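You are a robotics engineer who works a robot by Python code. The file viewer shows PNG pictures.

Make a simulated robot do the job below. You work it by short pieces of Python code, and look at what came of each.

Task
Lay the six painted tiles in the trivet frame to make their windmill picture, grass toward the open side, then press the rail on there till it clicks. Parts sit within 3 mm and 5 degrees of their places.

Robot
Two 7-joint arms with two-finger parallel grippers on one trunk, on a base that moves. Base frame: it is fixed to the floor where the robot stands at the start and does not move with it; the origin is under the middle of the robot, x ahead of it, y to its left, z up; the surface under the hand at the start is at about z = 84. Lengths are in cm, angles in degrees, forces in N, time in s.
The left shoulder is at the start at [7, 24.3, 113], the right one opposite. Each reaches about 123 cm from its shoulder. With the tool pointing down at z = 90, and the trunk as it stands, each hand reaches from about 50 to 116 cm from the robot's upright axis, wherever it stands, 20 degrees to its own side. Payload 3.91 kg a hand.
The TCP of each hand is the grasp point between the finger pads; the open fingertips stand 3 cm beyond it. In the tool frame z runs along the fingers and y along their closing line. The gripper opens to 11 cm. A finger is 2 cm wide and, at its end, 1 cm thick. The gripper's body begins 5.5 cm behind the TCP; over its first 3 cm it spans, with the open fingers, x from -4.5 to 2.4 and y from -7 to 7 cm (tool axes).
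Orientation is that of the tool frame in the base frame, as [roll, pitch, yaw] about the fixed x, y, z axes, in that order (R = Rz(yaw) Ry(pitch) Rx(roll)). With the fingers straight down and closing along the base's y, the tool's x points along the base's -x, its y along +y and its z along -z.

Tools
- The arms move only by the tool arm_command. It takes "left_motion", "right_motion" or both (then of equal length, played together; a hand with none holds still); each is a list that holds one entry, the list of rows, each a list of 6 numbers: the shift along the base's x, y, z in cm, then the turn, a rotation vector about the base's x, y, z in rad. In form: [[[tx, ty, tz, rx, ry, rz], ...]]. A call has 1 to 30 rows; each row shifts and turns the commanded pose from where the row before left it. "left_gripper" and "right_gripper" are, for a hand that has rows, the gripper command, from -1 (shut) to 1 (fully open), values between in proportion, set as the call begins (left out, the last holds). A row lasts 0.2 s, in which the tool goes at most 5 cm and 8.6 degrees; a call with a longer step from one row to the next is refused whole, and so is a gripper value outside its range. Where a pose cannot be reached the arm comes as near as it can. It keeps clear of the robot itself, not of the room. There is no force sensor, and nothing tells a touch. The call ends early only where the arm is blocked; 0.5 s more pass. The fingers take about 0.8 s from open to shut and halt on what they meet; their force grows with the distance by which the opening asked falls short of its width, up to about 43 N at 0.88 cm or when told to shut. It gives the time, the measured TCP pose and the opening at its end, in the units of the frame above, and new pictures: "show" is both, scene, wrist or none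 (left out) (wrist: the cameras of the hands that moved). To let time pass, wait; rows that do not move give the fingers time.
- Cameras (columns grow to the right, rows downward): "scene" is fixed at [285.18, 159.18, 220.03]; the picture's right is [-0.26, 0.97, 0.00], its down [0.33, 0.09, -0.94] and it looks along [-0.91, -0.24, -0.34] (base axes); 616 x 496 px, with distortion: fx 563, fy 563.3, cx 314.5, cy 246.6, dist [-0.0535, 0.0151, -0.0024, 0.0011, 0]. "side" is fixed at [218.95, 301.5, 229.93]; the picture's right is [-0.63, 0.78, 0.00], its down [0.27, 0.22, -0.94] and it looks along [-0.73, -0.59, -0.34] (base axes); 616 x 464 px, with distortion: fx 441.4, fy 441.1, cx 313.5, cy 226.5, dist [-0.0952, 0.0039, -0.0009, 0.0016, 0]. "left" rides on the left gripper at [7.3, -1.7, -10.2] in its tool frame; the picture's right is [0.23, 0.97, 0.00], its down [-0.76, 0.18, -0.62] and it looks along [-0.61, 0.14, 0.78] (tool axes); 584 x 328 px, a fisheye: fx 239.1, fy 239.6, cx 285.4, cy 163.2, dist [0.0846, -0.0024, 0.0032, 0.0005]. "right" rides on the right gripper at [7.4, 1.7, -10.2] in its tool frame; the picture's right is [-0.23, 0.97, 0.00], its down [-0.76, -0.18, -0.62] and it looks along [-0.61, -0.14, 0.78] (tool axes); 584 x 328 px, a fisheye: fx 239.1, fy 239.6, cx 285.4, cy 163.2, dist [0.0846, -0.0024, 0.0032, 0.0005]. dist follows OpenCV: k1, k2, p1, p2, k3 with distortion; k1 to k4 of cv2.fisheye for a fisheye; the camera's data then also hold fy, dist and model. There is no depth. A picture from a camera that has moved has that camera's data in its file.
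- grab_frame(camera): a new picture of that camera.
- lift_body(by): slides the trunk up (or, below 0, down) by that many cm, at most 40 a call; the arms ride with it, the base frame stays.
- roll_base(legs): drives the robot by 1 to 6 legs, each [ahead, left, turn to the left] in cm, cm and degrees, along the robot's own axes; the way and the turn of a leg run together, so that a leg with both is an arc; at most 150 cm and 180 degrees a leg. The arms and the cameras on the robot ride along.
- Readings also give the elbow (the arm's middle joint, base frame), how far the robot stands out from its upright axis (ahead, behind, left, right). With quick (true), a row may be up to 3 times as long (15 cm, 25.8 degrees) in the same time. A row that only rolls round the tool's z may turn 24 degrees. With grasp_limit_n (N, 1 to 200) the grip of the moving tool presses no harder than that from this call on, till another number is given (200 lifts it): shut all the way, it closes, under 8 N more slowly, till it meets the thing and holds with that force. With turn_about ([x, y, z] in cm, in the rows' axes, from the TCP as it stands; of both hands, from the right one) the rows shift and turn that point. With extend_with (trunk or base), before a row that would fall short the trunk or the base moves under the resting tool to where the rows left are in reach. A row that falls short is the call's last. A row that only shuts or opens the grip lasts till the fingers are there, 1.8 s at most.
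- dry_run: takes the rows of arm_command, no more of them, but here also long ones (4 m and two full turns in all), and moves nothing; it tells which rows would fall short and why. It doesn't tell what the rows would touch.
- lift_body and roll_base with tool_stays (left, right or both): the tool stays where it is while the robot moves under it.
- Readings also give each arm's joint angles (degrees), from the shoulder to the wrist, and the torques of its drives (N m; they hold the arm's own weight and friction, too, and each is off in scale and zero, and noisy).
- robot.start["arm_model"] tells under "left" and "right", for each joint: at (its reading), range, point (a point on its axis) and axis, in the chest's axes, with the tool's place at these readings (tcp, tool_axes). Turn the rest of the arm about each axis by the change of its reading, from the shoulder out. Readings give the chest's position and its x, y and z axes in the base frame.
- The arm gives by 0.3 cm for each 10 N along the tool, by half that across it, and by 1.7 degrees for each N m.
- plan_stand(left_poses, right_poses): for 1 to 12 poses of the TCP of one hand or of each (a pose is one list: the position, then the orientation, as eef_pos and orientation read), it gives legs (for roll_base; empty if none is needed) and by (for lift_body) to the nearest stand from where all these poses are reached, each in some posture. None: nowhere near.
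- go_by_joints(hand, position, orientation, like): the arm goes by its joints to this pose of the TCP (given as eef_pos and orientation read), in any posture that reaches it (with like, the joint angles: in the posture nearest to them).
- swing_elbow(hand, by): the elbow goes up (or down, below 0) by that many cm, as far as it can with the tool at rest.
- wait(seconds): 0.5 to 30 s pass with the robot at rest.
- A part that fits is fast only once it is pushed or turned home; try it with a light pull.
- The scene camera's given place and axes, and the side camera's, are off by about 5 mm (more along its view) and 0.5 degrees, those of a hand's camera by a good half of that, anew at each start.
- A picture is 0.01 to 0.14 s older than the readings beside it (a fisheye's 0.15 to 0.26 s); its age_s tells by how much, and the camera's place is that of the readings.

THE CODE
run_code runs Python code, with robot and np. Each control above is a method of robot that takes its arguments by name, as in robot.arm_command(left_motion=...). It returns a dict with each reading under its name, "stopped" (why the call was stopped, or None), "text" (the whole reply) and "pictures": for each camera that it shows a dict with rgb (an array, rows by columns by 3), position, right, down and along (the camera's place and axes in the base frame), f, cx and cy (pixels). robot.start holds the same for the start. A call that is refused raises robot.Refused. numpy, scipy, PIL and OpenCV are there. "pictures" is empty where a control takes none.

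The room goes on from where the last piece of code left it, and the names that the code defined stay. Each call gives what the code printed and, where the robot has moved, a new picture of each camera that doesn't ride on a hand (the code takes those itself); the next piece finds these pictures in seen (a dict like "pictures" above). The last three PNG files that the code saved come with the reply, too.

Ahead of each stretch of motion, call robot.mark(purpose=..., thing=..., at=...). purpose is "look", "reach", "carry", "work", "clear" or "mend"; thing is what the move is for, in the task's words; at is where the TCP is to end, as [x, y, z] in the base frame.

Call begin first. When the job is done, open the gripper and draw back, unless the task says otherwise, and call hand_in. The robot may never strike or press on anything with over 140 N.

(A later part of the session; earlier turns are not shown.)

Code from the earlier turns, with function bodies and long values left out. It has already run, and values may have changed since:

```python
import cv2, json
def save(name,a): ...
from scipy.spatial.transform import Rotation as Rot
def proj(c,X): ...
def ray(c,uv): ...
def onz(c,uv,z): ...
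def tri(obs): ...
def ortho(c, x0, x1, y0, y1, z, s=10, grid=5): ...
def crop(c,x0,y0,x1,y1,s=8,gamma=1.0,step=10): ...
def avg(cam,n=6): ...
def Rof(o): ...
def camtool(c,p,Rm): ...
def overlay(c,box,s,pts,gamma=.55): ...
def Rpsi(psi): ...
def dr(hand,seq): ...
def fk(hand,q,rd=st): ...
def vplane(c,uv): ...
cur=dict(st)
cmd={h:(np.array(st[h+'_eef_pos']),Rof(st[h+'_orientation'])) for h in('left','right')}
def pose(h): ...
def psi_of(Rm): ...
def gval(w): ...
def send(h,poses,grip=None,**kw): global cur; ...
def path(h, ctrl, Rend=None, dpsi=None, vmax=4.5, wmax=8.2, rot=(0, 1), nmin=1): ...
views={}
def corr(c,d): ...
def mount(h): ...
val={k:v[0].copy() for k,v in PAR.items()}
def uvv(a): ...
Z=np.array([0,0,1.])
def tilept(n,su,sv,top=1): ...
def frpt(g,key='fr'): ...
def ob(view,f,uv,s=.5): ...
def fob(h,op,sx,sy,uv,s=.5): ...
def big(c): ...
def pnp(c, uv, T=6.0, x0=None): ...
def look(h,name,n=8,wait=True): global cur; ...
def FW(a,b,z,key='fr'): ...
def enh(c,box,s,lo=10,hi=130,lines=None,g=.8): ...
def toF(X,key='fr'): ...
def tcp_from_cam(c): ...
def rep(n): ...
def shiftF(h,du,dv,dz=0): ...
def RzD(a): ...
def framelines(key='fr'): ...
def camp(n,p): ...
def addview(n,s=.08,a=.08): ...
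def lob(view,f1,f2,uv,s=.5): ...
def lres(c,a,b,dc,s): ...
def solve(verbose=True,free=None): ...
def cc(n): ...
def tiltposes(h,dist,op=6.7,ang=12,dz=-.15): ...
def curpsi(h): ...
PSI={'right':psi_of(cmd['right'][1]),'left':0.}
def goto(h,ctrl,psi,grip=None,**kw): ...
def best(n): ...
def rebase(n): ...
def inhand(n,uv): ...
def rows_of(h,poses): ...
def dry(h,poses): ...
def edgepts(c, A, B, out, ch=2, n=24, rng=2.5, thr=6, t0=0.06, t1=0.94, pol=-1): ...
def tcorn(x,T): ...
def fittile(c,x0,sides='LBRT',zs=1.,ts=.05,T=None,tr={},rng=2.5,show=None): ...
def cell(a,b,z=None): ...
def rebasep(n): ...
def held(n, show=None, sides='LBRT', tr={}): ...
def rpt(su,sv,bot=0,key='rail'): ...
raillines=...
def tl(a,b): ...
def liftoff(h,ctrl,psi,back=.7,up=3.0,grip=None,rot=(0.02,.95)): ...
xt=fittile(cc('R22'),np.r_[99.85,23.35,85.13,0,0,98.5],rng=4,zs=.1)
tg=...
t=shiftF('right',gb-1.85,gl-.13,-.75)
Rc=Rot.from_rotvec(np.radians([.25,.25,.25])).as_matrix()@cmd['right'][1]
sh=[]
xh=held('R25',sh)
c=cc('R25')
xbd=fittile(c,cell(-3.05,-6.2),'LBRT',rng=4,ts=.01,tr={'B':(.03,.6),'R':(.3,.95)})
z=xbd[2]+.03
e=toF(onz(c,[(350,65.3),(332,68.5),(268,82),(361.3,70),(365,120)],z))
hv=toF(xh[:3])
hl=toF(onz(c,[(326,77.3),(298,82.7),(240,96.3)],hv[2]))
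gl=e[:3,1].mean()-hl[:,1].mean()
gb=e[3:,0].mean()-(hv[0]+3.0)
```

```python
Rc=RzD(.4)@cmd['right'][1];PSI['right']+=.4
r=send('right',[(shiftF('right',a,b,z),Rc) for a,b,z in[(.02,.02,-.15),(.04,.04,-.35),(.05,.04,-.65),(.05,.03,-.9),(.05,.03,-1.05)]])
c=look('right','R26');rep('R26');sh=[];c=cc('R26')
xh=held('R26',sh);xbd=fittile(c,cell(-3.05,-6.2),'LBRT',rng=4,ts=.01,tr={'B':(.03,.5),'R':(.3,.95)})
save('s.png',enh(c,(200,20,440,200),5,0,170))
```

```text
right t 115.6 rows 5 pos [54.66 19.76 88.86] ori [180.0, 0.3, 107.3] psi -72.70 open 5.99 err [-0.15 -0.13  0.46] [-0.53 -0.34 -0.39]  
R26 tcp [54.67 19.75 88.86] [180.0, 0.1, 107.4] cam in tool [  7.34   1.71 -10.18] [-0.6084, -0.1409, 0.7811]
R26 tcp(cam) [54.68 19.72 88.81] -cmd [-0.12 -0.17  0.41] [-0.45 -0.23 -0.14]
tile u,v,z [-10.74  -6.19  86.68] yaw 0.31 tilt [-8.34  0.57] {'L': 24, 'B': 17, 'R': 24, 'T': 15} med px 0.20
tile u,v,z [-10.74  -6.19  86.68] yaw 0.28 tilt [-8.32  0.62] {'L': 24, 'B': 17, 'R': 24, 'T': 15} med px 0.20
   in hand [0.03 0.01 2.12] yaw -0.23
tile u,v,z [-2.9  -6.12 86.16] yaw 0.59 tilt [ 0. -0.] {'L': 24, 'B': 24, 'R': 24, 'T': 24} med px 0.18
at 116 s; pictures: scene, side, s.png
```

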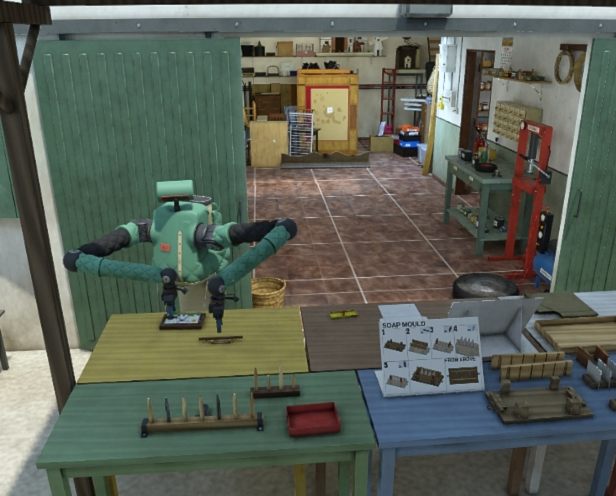

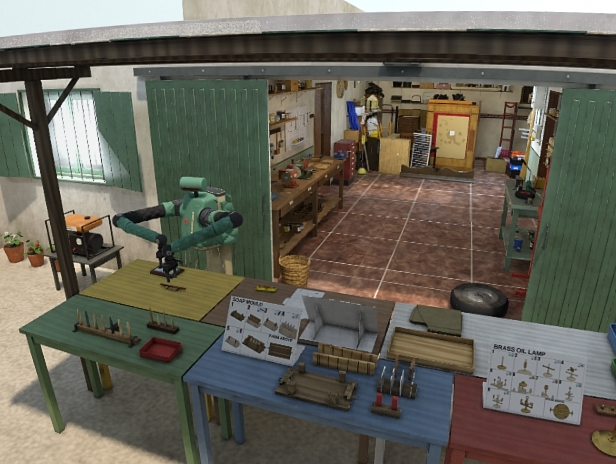

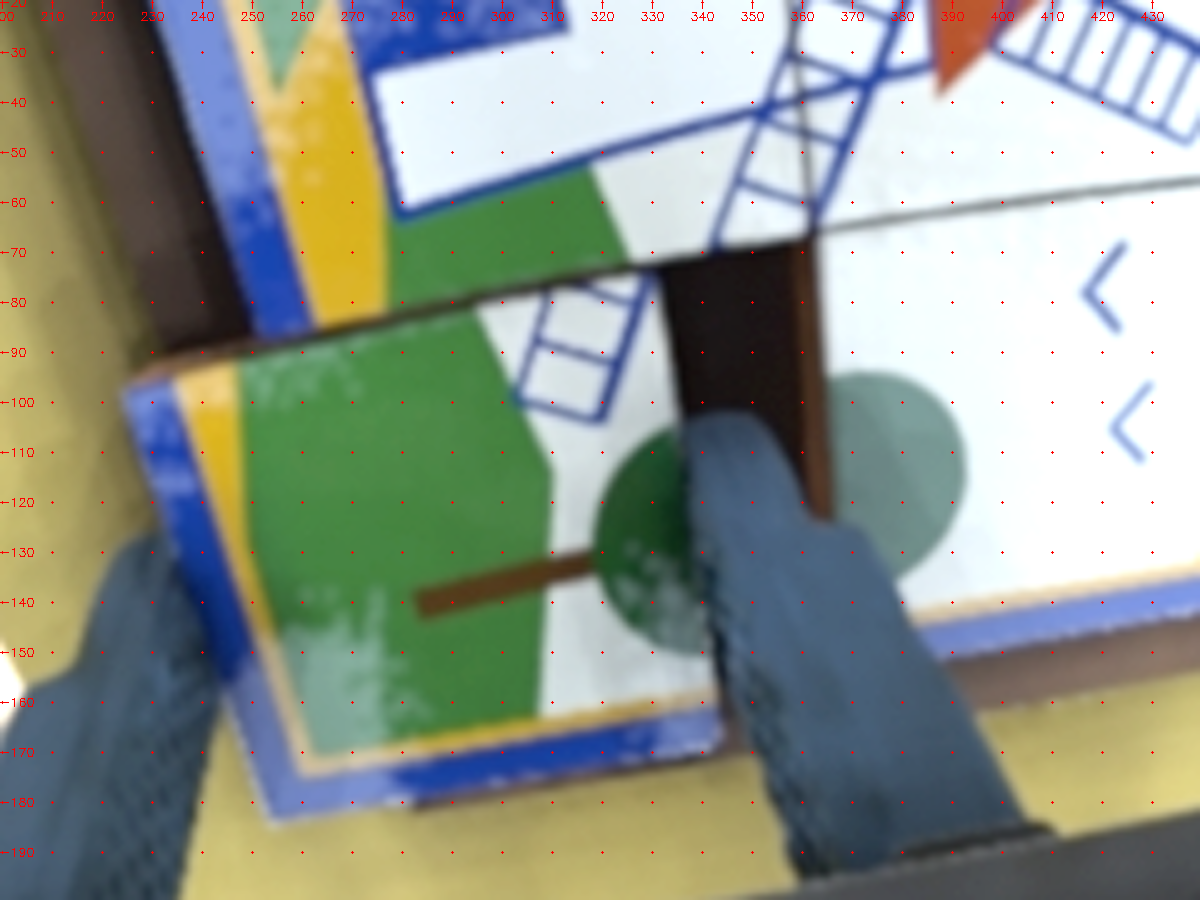

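```python
c=cc('R26');z=86.22
e=toF(onz(c,[(352,68.5),(334,71.7),(268,84.7)],z));print(e)
Cn=tcorn(xh,6.0);print(toF(Cn))
Rt=Rot.from_euler('xyz',xh[3:],degrees=True).as_matrix();u,v=uvv(val['fr'][2])
roll=np.degrees(np.arcsin(Rt[2,1]));print('roll',roll)
pb,Rb=best('R26');loc=Rb.T@(xh[:3]-pb);print(loc)
p0,R0_=cmd['right'];piv=p0+R0_@loc
def lev(a,du,dv,dz):
    Rm=Rot.from_rotvec(u*np.radians(a)).as_matrix()@R0_;return (piv+du*u+dv*v+dz*Z-Rm@loc,Rm)
A=-roll-.5
robot.mark(purpose='mend',thing='tree tile',at=list(map(float,lev(A,0,0,.85)[0])))
r=send('right',[lev(A*f,0,0,z_) for f,z_ in[(0,.3),(.3,.5),(.7,.72),(1,.85)]])
c=look('right','R27');rep('R27');sh=[];c=cc('R27')
pb,Rb=best('R27');x0=np.r_[pb+Rb@loc,0,0,val['fr'][2]]
xh=fittile(c,x0,ts=1.5,rng=3,show=sh);xbd=fittile(c,cell(-3.0,-6.15),'LBRT',rng=4,ts=.01,tr={'B':(.03,.5),'R':(.3,.95)},show=sh)
save('s.png',enh(c,(200,20,440,200),5,0,170));save('r.png',enh(c,(200,20,460,200),4,0,170,sh))
```

```text
[[ -6.57  -3.1   86.22]
 [ -7.55  -3.11  86.22]
 [-11.14  -3.1   86.22]]
[[ -7.76  -3.21  86.22]
 [-13.76  -3.24  86.28]
 [-13.72  -9.18  87.15]
 [ -7.72  -9.15  87.08]]
roll -8.318837692779496
[0.03 0.01 2.12]
right t 117.1 rows 4 pos [54.78 19.13 89.24] ori [180.0, -8.0, 107.3] psi -72.70 open 5.92 err [-0.11 -0.49  0.02] [-0.1  -0.11 -0.41]  
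R27 tcp [54.81 19.12 89.27] [180.0, -8.0, 107.3] cam in tool [  7.48   1.67 -10.29] [-0.6065, -0.1404, 0.7826]
R27 tcp(cam) [54.75 19.23 89.32] -cmd [-0.14 -0.38  0.1 ] [-0.06 -0.21 -0.47]
tile u,v,z [-10.8   -6.35  87.26] yaw 0.07 tilt [-0.35  0.44] {'L': 21, 'B': 17, 'R': 24, 'T': 14} med px 0.19
tile u,v,z [-2.98 -6.18 86.28] yaw 0.31 tilt [ 0. -0.] {'L': 24, 'B': 24, 'R': 24, 'T': 24} med px 0.10
at 118 s; pictures: scene, side, s.png, r.png
```

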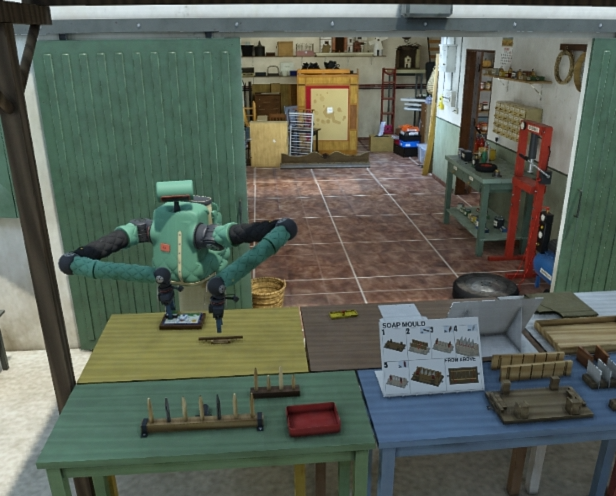

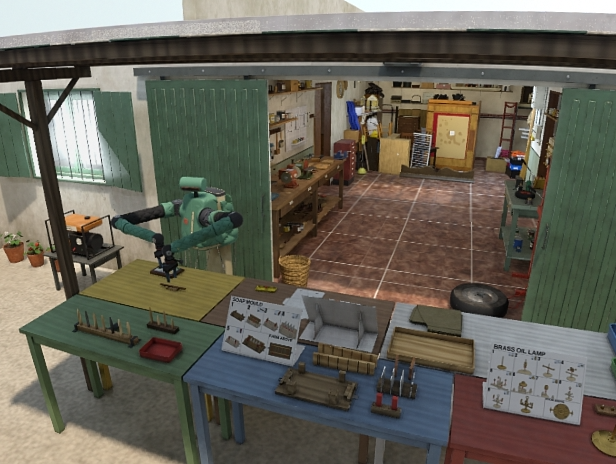

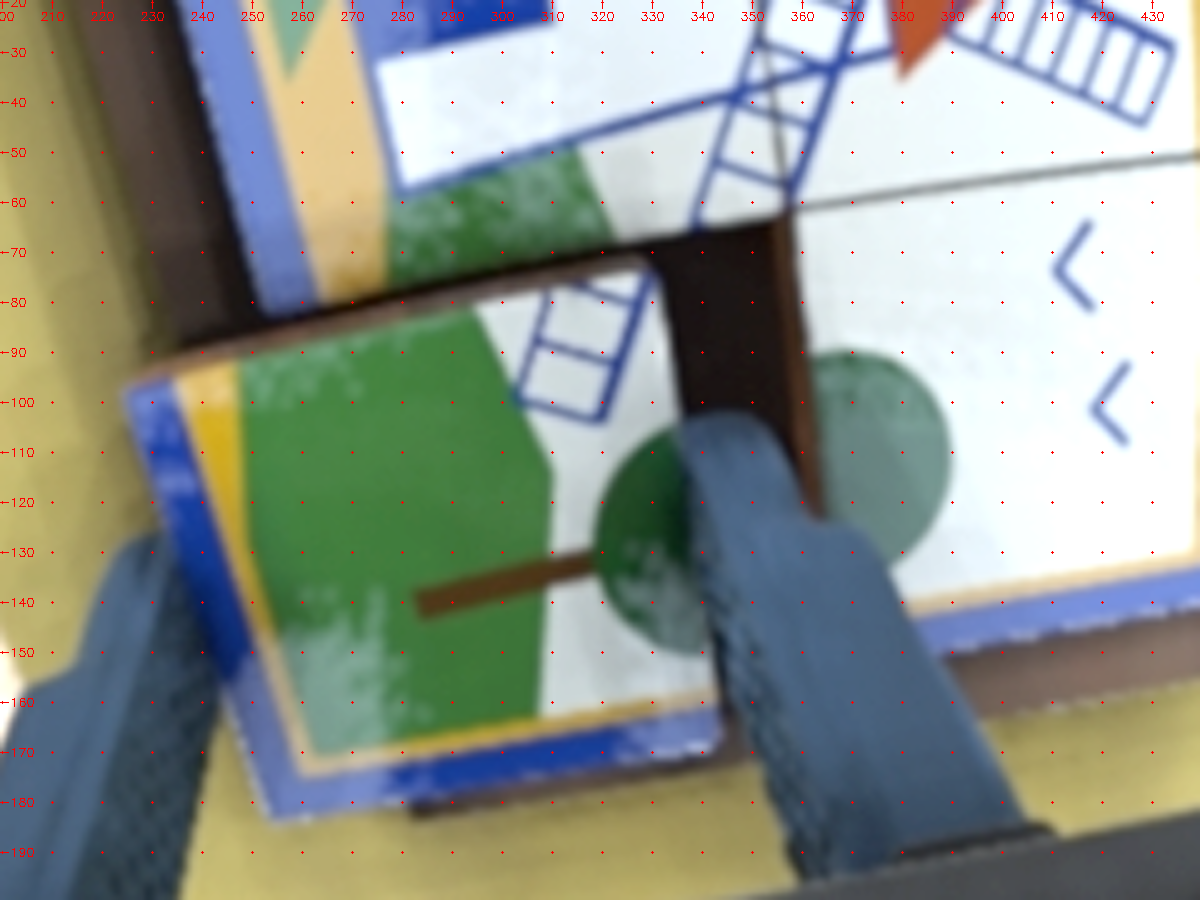

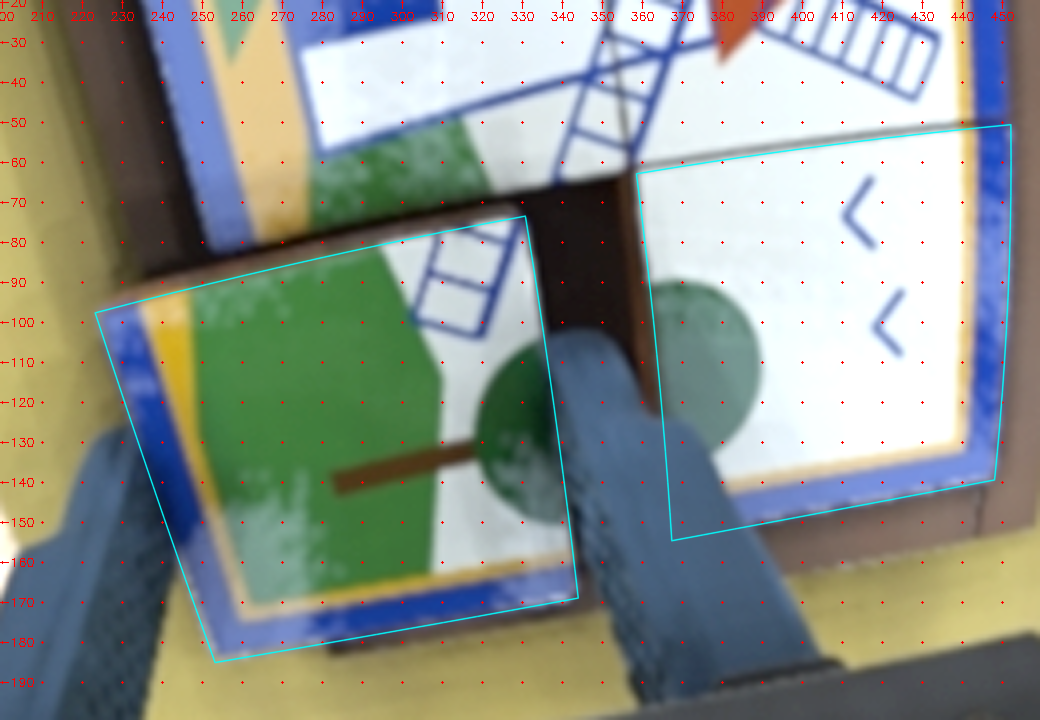

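```python
Rc=RzD(.25)@cmd['right'][1];PSI['right']+=.25
r=send('right',[(shiftF('right',0,b,0),Rc) for b in(.18,.3,.36)])
c=look('right','R28');rep('R28');sh=[];c=cc('R28')
pb,Rb=best('R28');x0=np.r_[pb+Rb@loc,0,0,val['fr'][2]]
xh=fittile(c,x0,ts=1.5,rng=3,show=sh);xbd=fittile(c,cell(-3.0,-6.15),'LBRT',rng=4,ts=.01,tr={'B':(.03,.5),'R':(.3,.95)},show=sh)
save('s.png',enh(c,(200,20,440,200),5,0,170))
```

```text
right t 118.6 rows 3 pos [54.58 19.53 89.24] ori [180.0, -7.9, 107.7] psi -72.30 open 5.92 err [-0.2  -0.43  0.02] [-0.2  -0.14 -0.26]  
R28 tcp [54.58 19.54 89.24] [180.0, -7.9, 107.7] cam in tool [  7.42   1.71 -10.15] [-0.6067, -0.1407, 0.7823]
R28 tcp(cam) [54.57 19.62 89.14] -cmd [-0.22 -0.34 -0.08] [-0.17 -0.22 -0.31]
tile u,v,z [-10.87  -5.92  87.08] yaw 0.47 tilt [-0.54  0.41] {'L': 23, 'B': 18, 'R': 24, 'T': 15} med px 0.22
tile u,v,z [-2.94 -6.07 86.18] yaw 0.35 tilt [ 0. -0.] {'L': 24, 'B': 24, 'R': 24, 'T': 24} med px 0.17
at 119 s; pictures: scene, side, s.png
```

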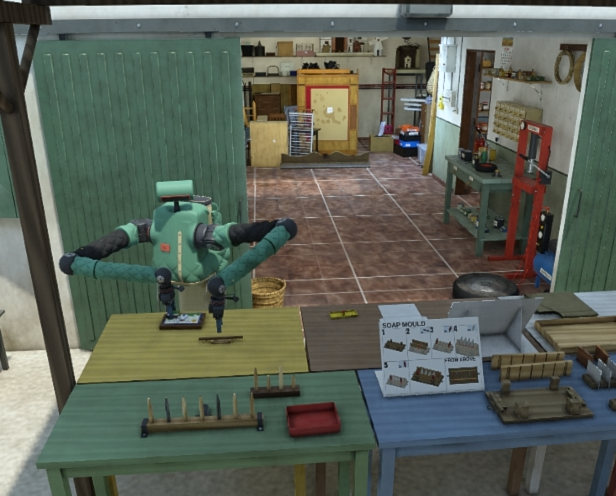

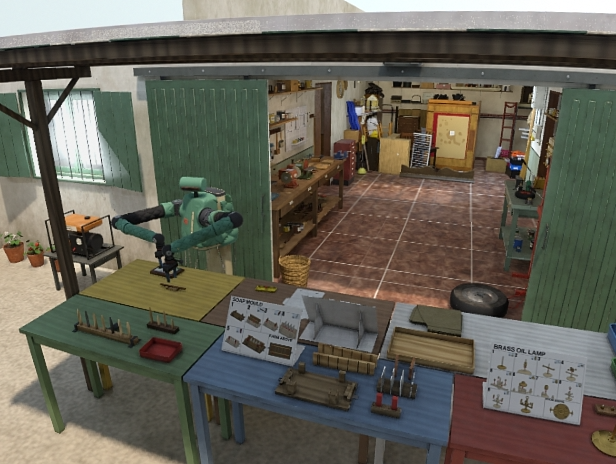

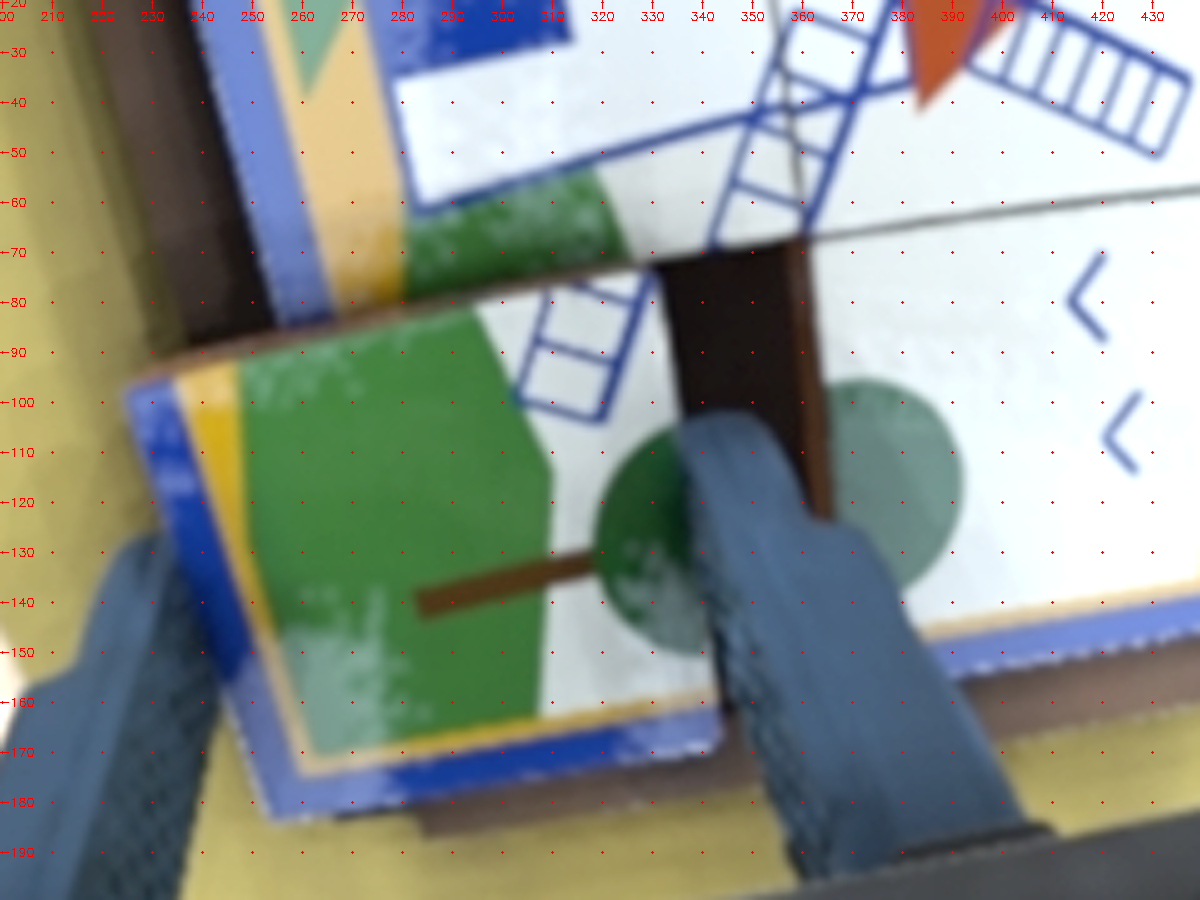

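```python
robot.mark(purpose='carry',thing='tree tile',at=list(map(float,shiftF('right',0,-.04,-.92))))
Rc=cmd['right'][1]
r=send('right',[(shiftF('right',0,b,z),Rc) for b,z in[(0,-.15),(-.01,-.4),(-.03,-.7),(-.04,-.92)]])
c=look('right','R29');rep('R29');sh=[];c=cc('R29')
pb,Rb=best('R29');x0=np.r_[pb+Rb@loc,0,0,val['fr'][2]]
xh=fittile(c,x0,'BRT',ts=1.5,rng=3,show=sh);xbd=fittile(c,cell(-3.0,-6.1),'LBRT',rng=4,ts=.01,tr={'B':(.03,.5),'R':(.3,.95)},show=sh)
save('s.png',enh(c,(200,20,440,200),5,0,170))
```

```text
right t 120.1 rows 4 pos [54.54 19.59 88.46] ori [-180.0, -8.1, 107.7] psi -72.30 open 5.92 err [-0.26 -0.33  0.16] [-0.01 -0.08 -0.26]  
R29 tcp [54.54 19.59 88.45] [-180.0, -8.2, 107.7] cam in tool [  7.25   1.69 -10.35] [-0.6068, -0.1415, 0.7821]
R29 tcp(cam) [54.56 19.47 88.54] -cmd [-0.24 -0.45  0.23] [ 0.09 -0.04 -0.25]
tile u,v,z [-10.92  -5.98  86.5 ] yaw 0.59 tilt [-1.48  0.15] {'B': 18, 'R': 24, 'T': 14} med px 0.11
tile u,v,z [-3.06 -6.19 86.32] yaw 0.26 tilt [ 0. -0.] {'L': 24, 'B': 24, 'R': 24, 'T': 24} med px 0.10
at 121 s; pictures: scene, side, s.png
```

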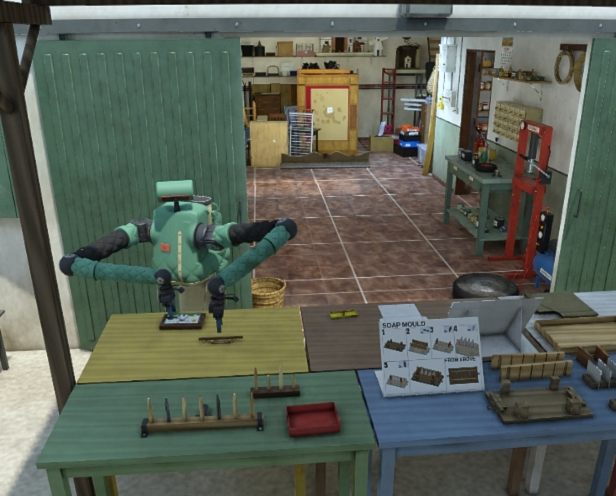

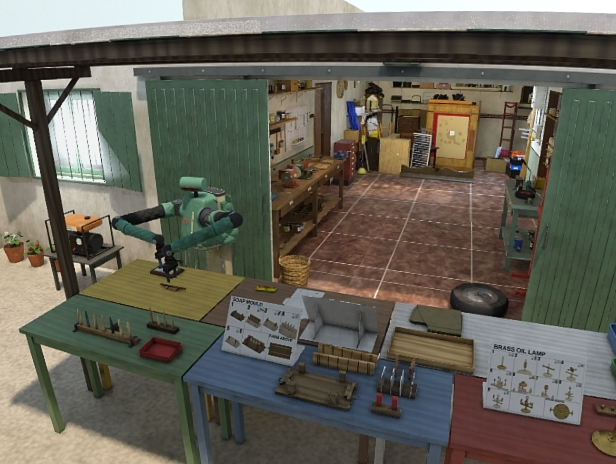

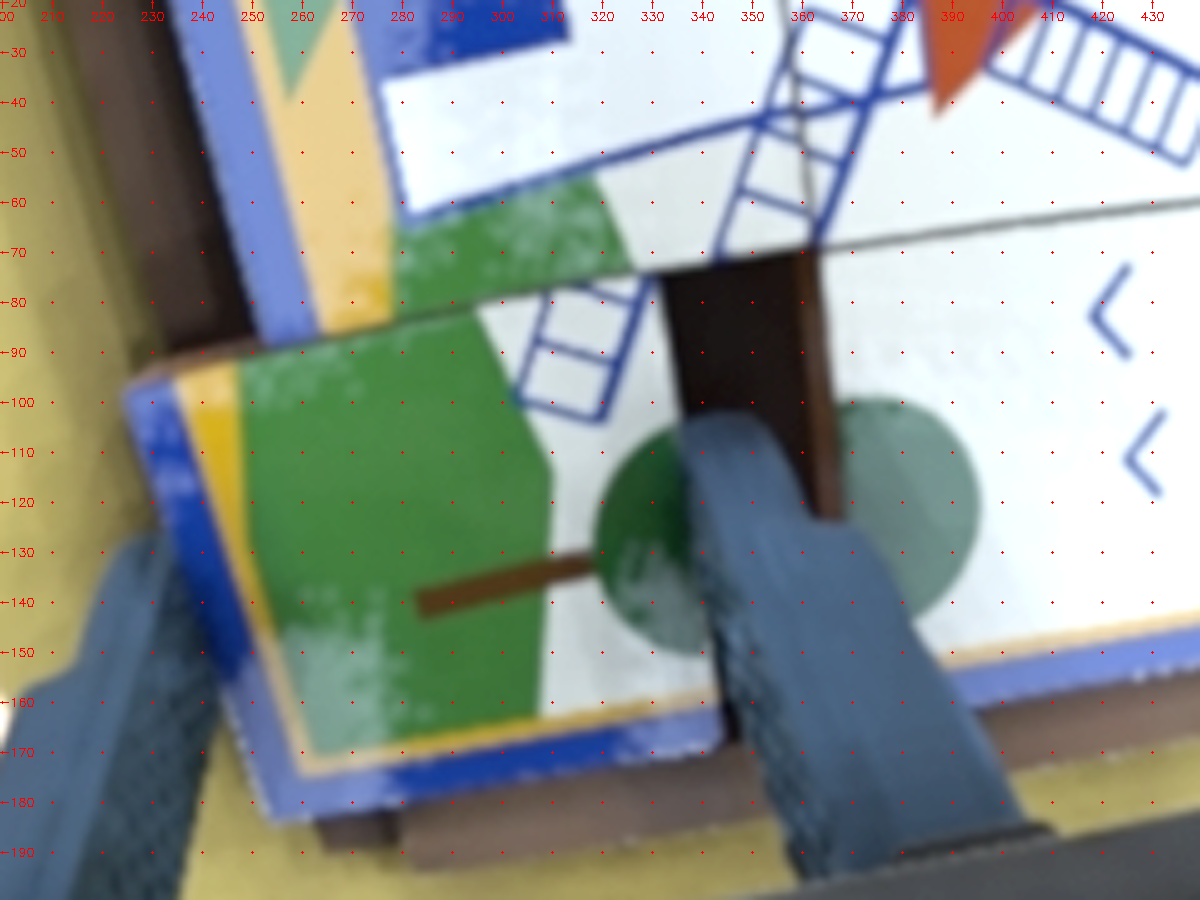

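```python
r=send('right',[(shiftF('right',0,-.06,-.1),cmd['right'][1])])
r=send('right',[cmd['right']],gval(6.7))
robot.mark(purpose='work',thing='tree tile',at=list(map(float,FW(-9.7,-6.05,89.0))))
p0,R0_=cmd['right'];locf=np.array([0,-6.72/2,3.]);piv=p0+R0_@locf
def at(f,du):
    Rm=Rot.from_rotvec(-v*np.radians(12*f)).as_matrix()@Rot.from_rotvec(-u*np.radians(A*f)).as_matrix()@R0_
    return (piv+du*u+.08*f*Z-Rm@locf,Rm)
r=send('right',[at(f,0) for f in(.3,.7,1)]+[at(1,2.28*f) for f in(.15,.45,.72,.9,.97,1)])
c=look('right','R30');rep('R30');c=cc('R30')
save('l.png',enh(c,(160,0,440,210),5,0,190))
```

```text
right t 120.9 rows 1 pos [54.54 19.59 88.45] ori [180.0, -8.3, 107.8] psi -72.20 open 5.92 err [-0.27 -0.27  0.25] [ 0.18 -0.02 -0.16]  
right t 121.5 rows 1 pos [54.65 19.47 88.29] ori [180.0, -8.2, 107.9] psi -72.10 open 6.71 err [-0.16 -0.39  0.09] [ 0.09 -0.05 -0.06]  
right t 123.5 rows 9 pos [55.95 20.24 88.89] ori [168.8, 0.1, 107.7] psi -72.30 open 6.81 err [-0.26 -0.48 -0.05] [-0.39  0.5  -0.29]  
R30 tcp [55.95 20.25 88.88] [168.8, 0.1, 107.9] cam in tool [  7.24   1.88 -10.35] [-0.6063, -0.1428, 0.7824]
R30 tcp(cam) [56.1  20.2  89.01] -cmd [-0.11 -0.52  0.07] [-0.39  0.62 -0.06]
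at 124 s; pictures: scene, side, l.png
```

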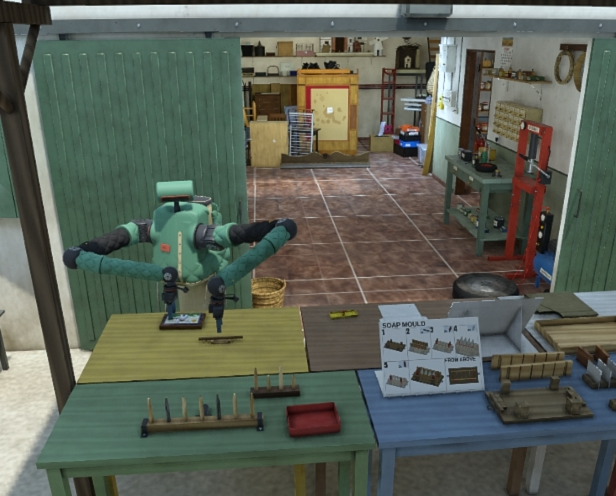

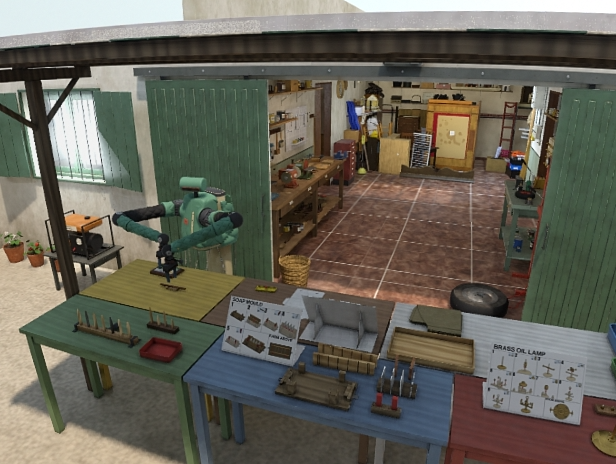

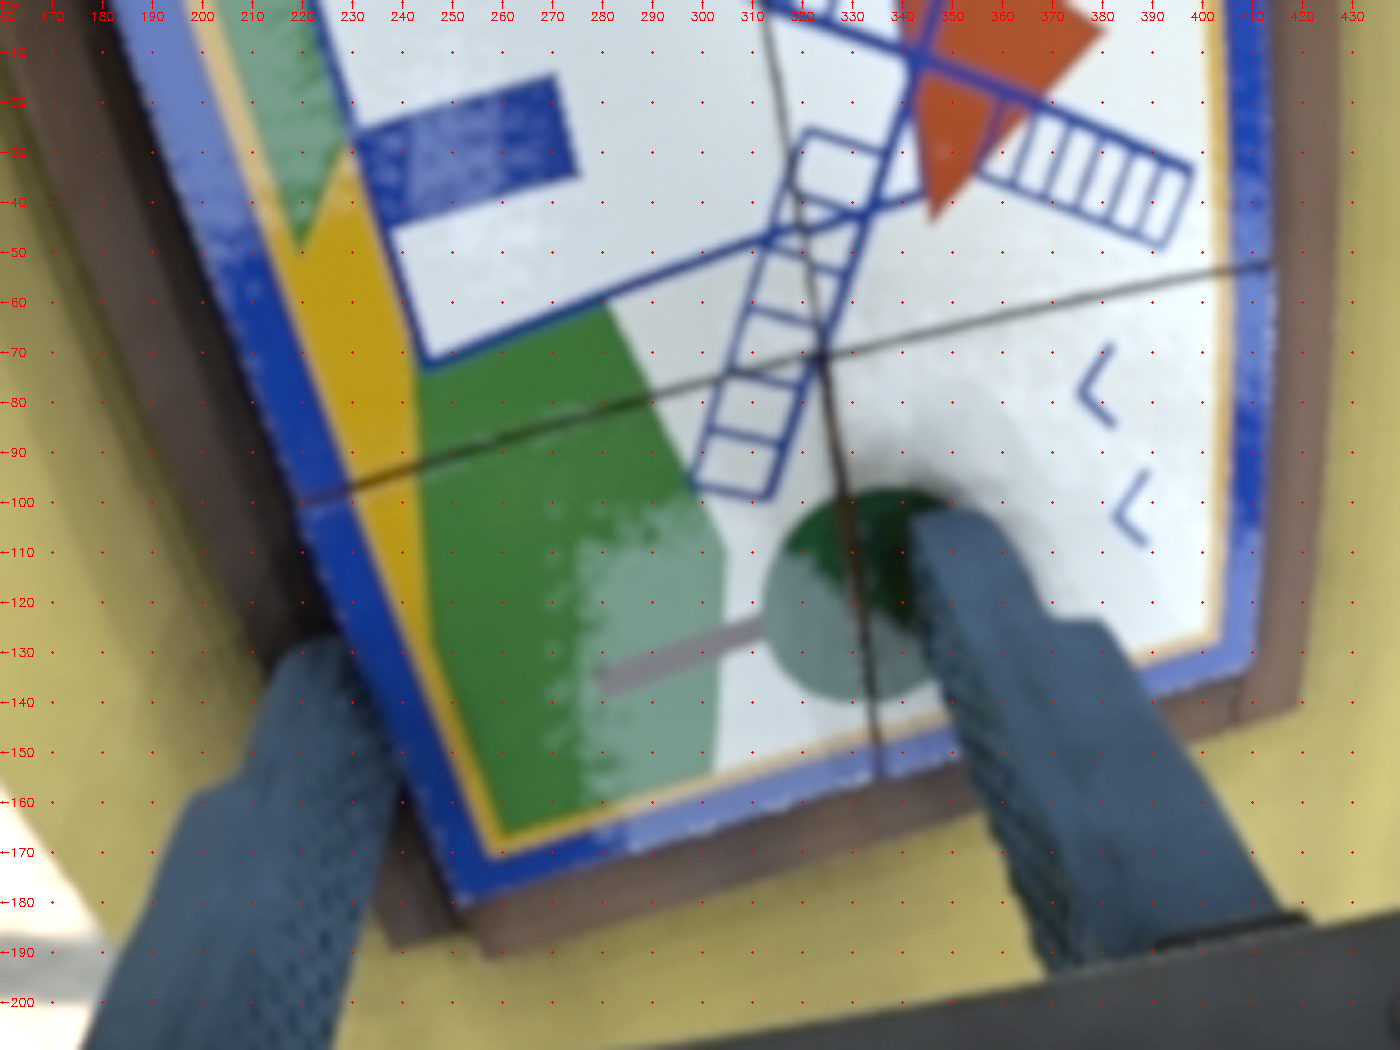

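```python
c=cc('R30')
print('tile front',toF(onz(c,[(251.7,180.7),(221,104),(218.3,98),(184,10)],86.33)))
print('wall end',toF(onz(c,[(256.7,192)],86.02)),'floor corner',toF(onz(c,[(237.3,190)],85.13)),'BRo',toF(onz(c,[(419.7,141.7)],86.02)))
print('joint',toF(onz(c,[(326.3,85),(328,85),(334.5,150),(336,150),(316.5,25)],86.33)),'back',toF(onz(c,[(413.7,60),(410.5,130),(413.7,20)],86.33)))
save('l.png',enh(c,(215,140,295,200),14,0,130))
```

```text
tile front [[-11.9   -9.15  86.33]
 [-11.93  -3.36  86.33]
 [-11.95  -2.98  86.33]
 [-12.07   1.83  86.33]]
wall end [[-11.93 -10.55  86.02]] floor corner [[-13.41 -10.6   85.13]] BRo [[  1.48 -10.49  86.02]]
joint [[-5.92 -3.97 86.33]
 [-5.82 -4.   86.33]
 [-5.91 -8.63 86.33]
 [-5.81 -8.66 86.33]
 [-5.96 -0.58 86.33]] back [[ 0.07 -3.61 86.33]
 [ 0.17 -8.84 86.33]
 [ 0.05 -1.13 86.33]]
at 124 s; pictures: l.png
```

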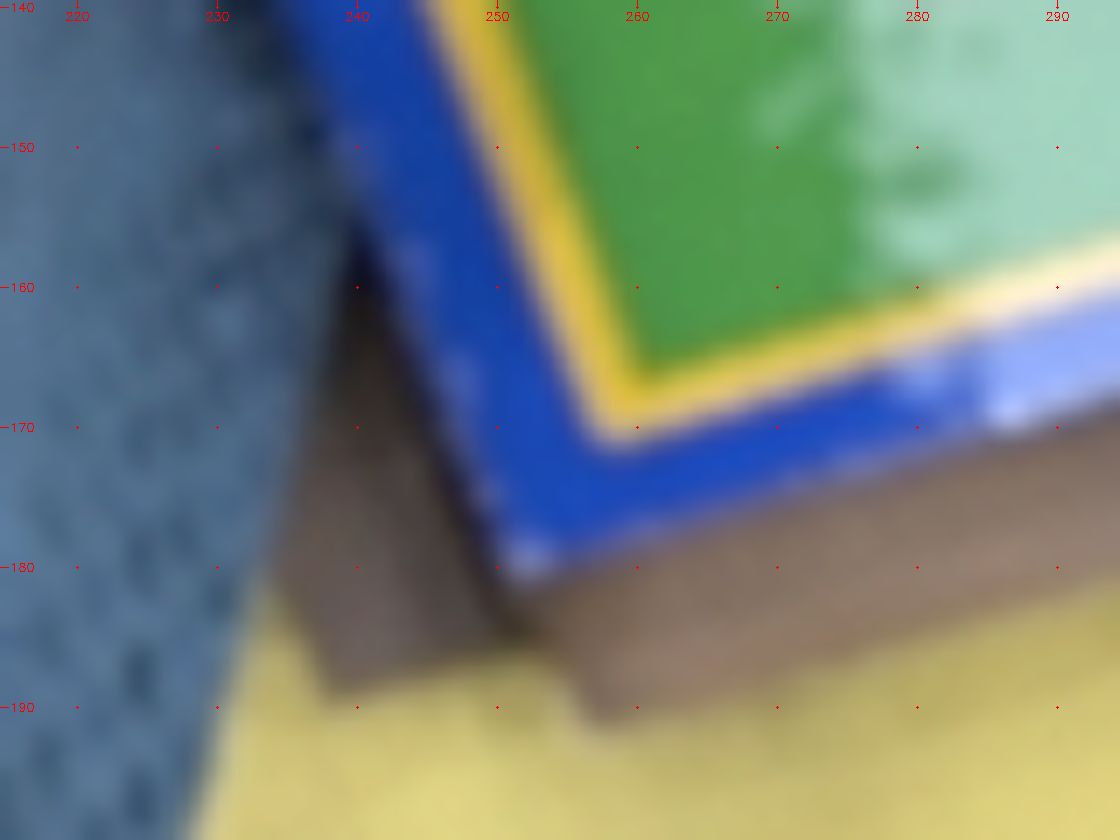

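```python
r=send('right',[(shiftF('right',.13,0,.04),cmd['right'][1]),(shiftF('right',.14,0,.04),cmd['right'][1])])
c=look('right','R31');save('l.png',enh(c,(160,0,440,210),5,0,190))
u,v=uvv(val['fr'][2]);keep=cmd['right'];p,Rm=keep
pre=[(p-.5*u+.35*Z,Rm),(p-.9*u+1.5*Z,Rm),(p-1.6*u+3*Z,Rm)]
tg=FW(-27.,-19.,88.5);cmd['right']=pre[-1]
psR=pre+path('right',[pre[-1][0]+2*Z-5*u-3*v,tg+5*Z,tg]);cmd['right']=keep
print(tg,len(psR),dry('right',psR))
def virt(h,p,Rm):
    m=corr(mount(h),val['d'+h]);o=dict(m);o['position']=p+Rm@m['position']
    for k in('right','down','along'): o[k]=Rm@m[k]
    return o
cv_=virt('right',*psR[-1]);print(cv_['position'],proj(cv_,[FW(-12.8,y,85.2) for y in(-10.5,-7,0,7,10.5)]))
```

```text
right t 124.7 rows 2 pos [56.18 20.25 88.96] ori [168.8, 0.1, 107.8] psi -72.20 open 6.82 err [-0.16 -0.51 -0.02] [-0.39  0.5  -0.19]  
R31 tcp [56.17 20.25 88.96] [168.8, 0.1, 107.8] cam in tool [  7.5    1.65 -10.39] [-0.6055, -0.1397, 0.7835]
[42.89  2.74 88.5 ] 10 every row is in reach
[40.17  9.46 98.5 ] [[ 462.05  -37.88]
 [ 459.14  -92.93]
 [ 442.93 -200.61]
 [ 417.68 -295.53]
 [ 403.57 -337.01]]
at 125 s; pictures: scene, side, l.png
```

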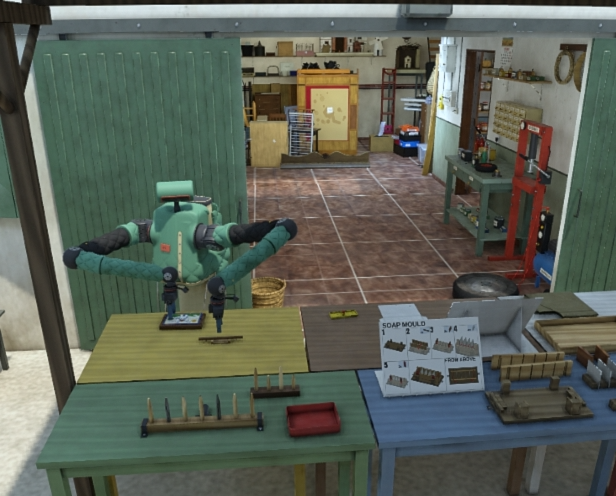

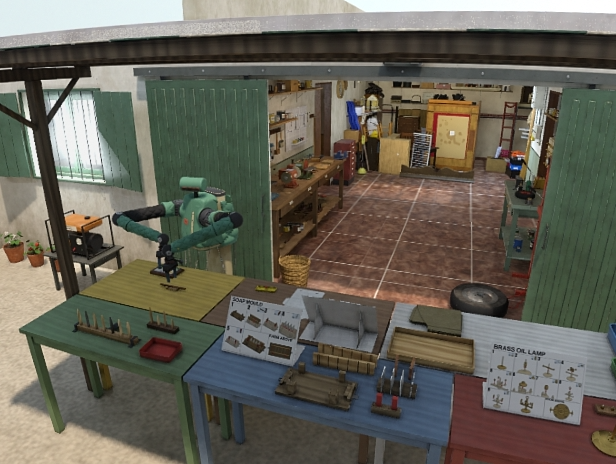

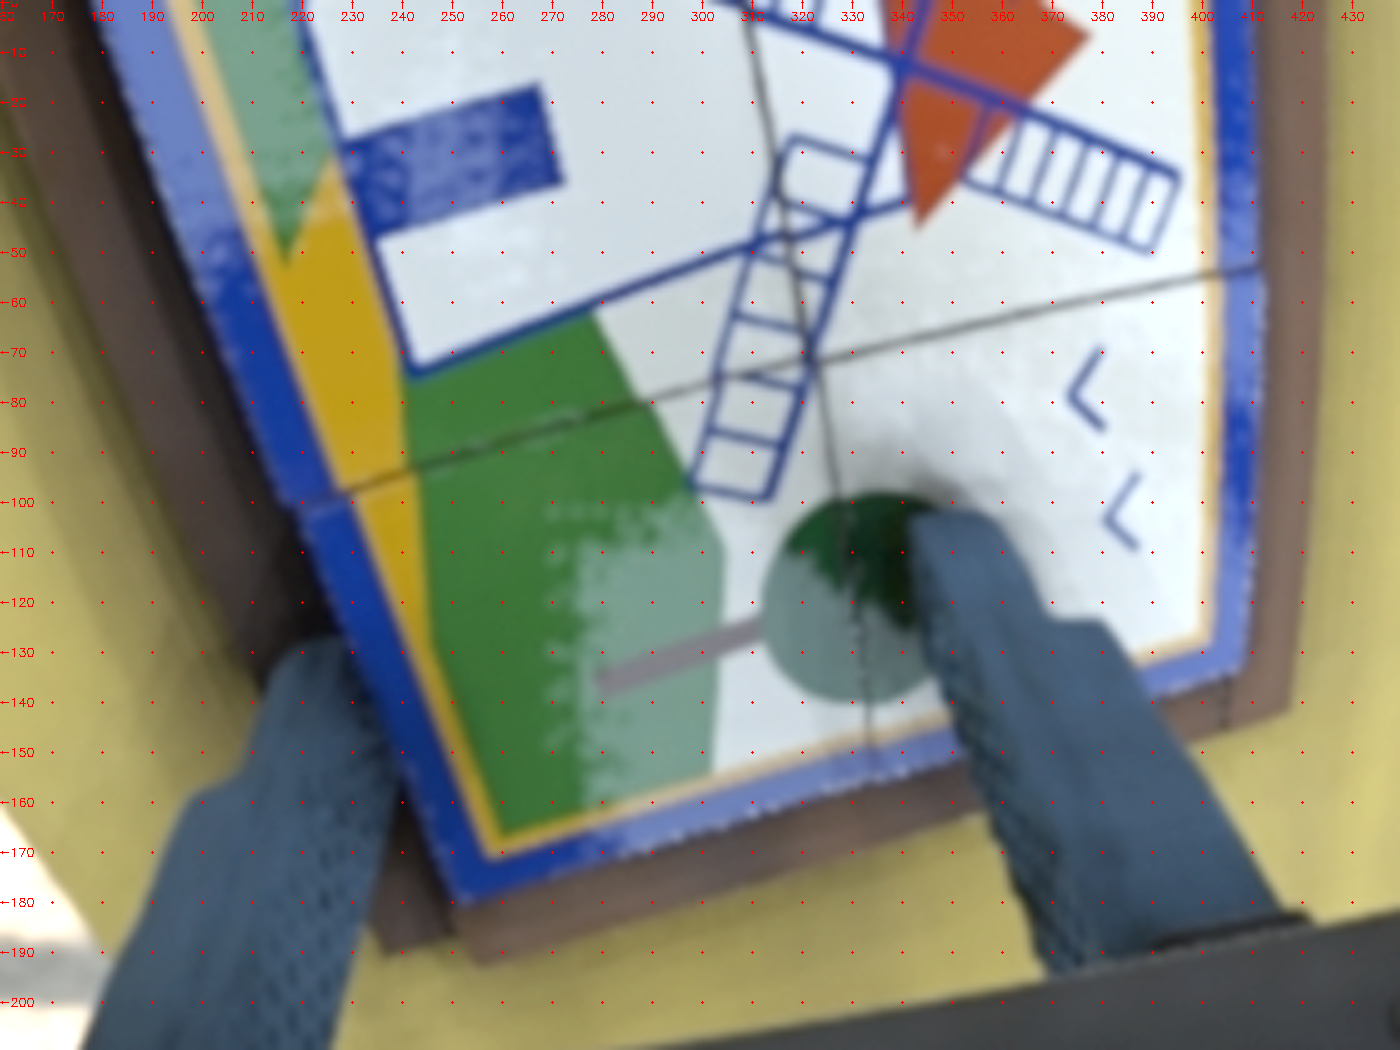

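```python
im=views['R22']['rgb'];mask=np.zeros(im.shape[:2],np.uint8)
cv2.fillPoly(mask,[np.array([(0,328),(85,328),(105,275),(127,228),(144,220),(460,175),(495,228),(540,328)],np.int32)],1)
c6=views['R31']
cv2.fillPoly(mask,[np.array([(170,222),(198,155),(213,124),(232,124),(242,155),(224,215)],np.int32),np.array([(340,100),(362,98),(380,122),(422,185),(368,198),(342,130)],np.int32)],1)
yy,xx=np.mgrid[:328,:584];mask[np.hypot(xx-292,yy-164)>285]=1
dist=cv2.distanceTransform(np.pad(1-mask,1),cv2.DIST_L2,3)[1:-1,1:-1]
tp=np.array([FW(-12.85,y,z) for y in(-10.5,-7,-3) for z in(85.1,87.3)])
mR=corr(mount('right'),val['dright']);res=[]
for psi in(-40,-20,0,17,35):
  for lean in(0,12,22):
    Rm=Rot.from_rotvec(-v*np.radians(lean)).as_matrix()@Rpsi(psi)
    for a in range(-28,-7,2):
      for b in range(-26,-13,2):
        for z in(88.5,90,92):
            p=FW(a,b,z);o=dict(mR);o['position']=p+Rm@mR['position']
            for k in('right','down','along'): o[k]=Rm@mR[k]
            q=proj(o,tp)
            if (q<0).any() or (q[:,0]>583).any() or (q[:,1]>327).any(): continue
            m=dist[q[:,1].astype(int),q[:,0].astype(int)].min()
            d=toF(o['position'])-toF(tp[2]);el=np.degrees(np.arctan2(-d[0],d[2]))
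            if m>6 and np.linalg.norm(d)<26: res.append((el,np.linalg.norm(d),psi,lean,a,b,z,m))
res.sort(key=lambda r:-r[0])
for psi in(-40,-20,0,17,35):
    for r_ in [r for r in res if r[2]==psi][:4]: print(np.round(r_,1))
```

```text
[ 61.5  24.3 -40.   22.  -28.  -16.   88.5  18.1]
[ 61.5  24.2 -40.   22.  -28.  -14.   88.5  37.2]
[ 59.1  22.6 -40.   22.  -26.  -16.   88.5   7.6]
[ 59.1  22.5 -40.   22.  -26.  -14.   88.5  28.6]
[ 65.3  25.9 -20.   22.  -28.  -16.   88.5  24.8]
[ 65.3  25.7 -20.   22.  -28.  -14.   88.5   6.4]
[ 63.3  25.7 -20.   22.  -26.  -22.   88.5   9.4]
[ 63.3  25.  -20.   22.  -26.  -20.   88.5  29.9]
[ 64.1  25.8   0.   22.  -24.  -22.   88.5  27.2]
[ 64.1  25.    0.   22.  -24.  -20.   88.5  21. ]
[ 64.1  24.3   0.   22.  -24.  -18.   88.5   6. ]
[ 61.8  25.3   0.   22.  -22.  -24.   88.5  21.4]
[ 60.7  25.4  17.   22.  -20.  -24.   88.5  15.7]
[ 60.7  24.2  17.   22.  -20.  -22.   88.5  14.2]
[ 60.7  23.2  17.   22.  -20.  -20.   88.5   6.8]
[ 57.7  25.4  17.   22.  -18.  -26.   88.5  22. ]
[ 54.4  26.   35.   22.  -16.  -26.   88.5   8.2]
[ 50.5  25.1  35.   22.  -16.  -24.   90.   14.7]
[ 50.5  23.7  35.   22.  -16.  -22.   90.   13.7]
[ 50.   21.9  35.   22.  -14.  -22.   88.5  12.4]
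at 125 s; pictures: none, as the robot has not moved
```

```python
for r_ in sorted([r for r in res if r[0]>48 and r[7]>12 and r[3]<=12],key=lambda r:r[1])[:8]: print(np.round(r_,1))
print()
for r_ in sorted([r for r in res if r[0]>52 and r[7]>12 and r[3]>12],key=lambda r:r[1])[:8]: print(np.round(r_,1))
edge=onz(corr(views['R0'],val['dright']),[(190,101),(250,64),(310,9)],83.92);print(toF(edge))
```

```text
[ 49.2  18.8 -20.   12.  -20.  -16.   88.5  21.9]
[ 49.2  19.2 -20.   12.  -20.  -18.   88.5  21.5]
[ 49.1  19.4   0.   12.  -18.  -18.   88.5  23.3]
[ 51.6  20.2 -40.   12.  -24.  -14.   88.5  29.6]
[ 49.1  20.2   0.   12.  -18.  -20.   88.5  30.6]
[ 52.9  20.3 -20.   12.  -22.  -16.   88.5  23.8]
[ 50.   20.6 -40.    0.  -26.  -14.   88.5  14.1]
[ 52.9  20.7 -20.   12.  -22.  -18.   88.5  28.5]

[ 55.   19.  -20.   22.  -20.  -16.   88.5  20.1]
[ 55.7  19.4   0.   22.  -18.  -18.   88.5  25.2]
[ 55.   19.5 -20.   22.  -20.  -18.   88.5  14.3]
[ 55.7  20.3   0.   22.  -18.  -20.   88.5  34.4]
[ 54.1  20.3  17.   22.  -16.  -20.   88.5  34.2]
[ 58.3  20.7 -20.   22.  -22.  -16.   88.5  21.9]
[ 56.2  20.8 -40.   22.  -24.  -14.   88.5  18.1]
[ 59.   21.    0.   22.  -20.  -18.   88.5  17.4]
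[[-15.78 -38.52  83.92]
 [-15.36 -24.69  83.92]
 [-18.24 -11.53  83.92]]
at 125 s; pictures: none, as the robot has not moved
```

```python
keep=cmd['right'];p,Rm=keep
pre=[(p-.5*u+.35*Z,Rm),(p-.9*u+1.5*Z,Rm),(p-1.6*u+3*Z,Rm)]
tg=FW(-22.,-17.5,88.8);Rend=Rot.from_rotvec(-v*np.radians(12)).as_matrix()@Rpsi(-20);cmd['right']=pre[-1]
psR=pre+path('right',[pre[-1][0]+1.5*Z-4*u-3*v,tg+4*Z,tg],Rend,-20-PSI['right']);cmd['right']=keep
d=dry('right',psR);print(tg,len(psR),d);assert 'every row' in d
robot.mark(purpose='clear',thing='tree tile',at=list(map(float,tg)))
r=send('right',psR);PSI['right']=-20
c=look('right','R32')
save('r.png',big(c));save('l.png',enh(cc('R32'),(360,0,584,200),5,0,190,framelines()))
c=look('left','L13',wait=False);save('s.png',enh(cc('L13'),(0,0,400,240),3,0,230,raillines()+framelines(),1))
```

```text
[47.23  5.63 88.8 ] 11 every row is in reach
right t 127.9 rows 11 pos [47.08  4.99 88.76] ori [172.5, 9.5, 159.3] psi -20.70 open 6.74 err [-0.15 -0.64 -0.04] [ 0.21 -0.02 -0.06]  
R32 tcp [47.07  5.09 88.91] [172.6, 9.5, 159.3] cam in tool [  7.4    1.81 -10.16] [-0.605, -0.1441, 0.7831]
L13 tcp [70.06 53.53 94.04] [-179.5, 0.0, 110.6] cam in tool [  7.21  -1.88 -10.02] [-0.6056, 0.1455, 0.7825]
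at 128 s; pictures: scene, side, r.png, l.png, s.png
```

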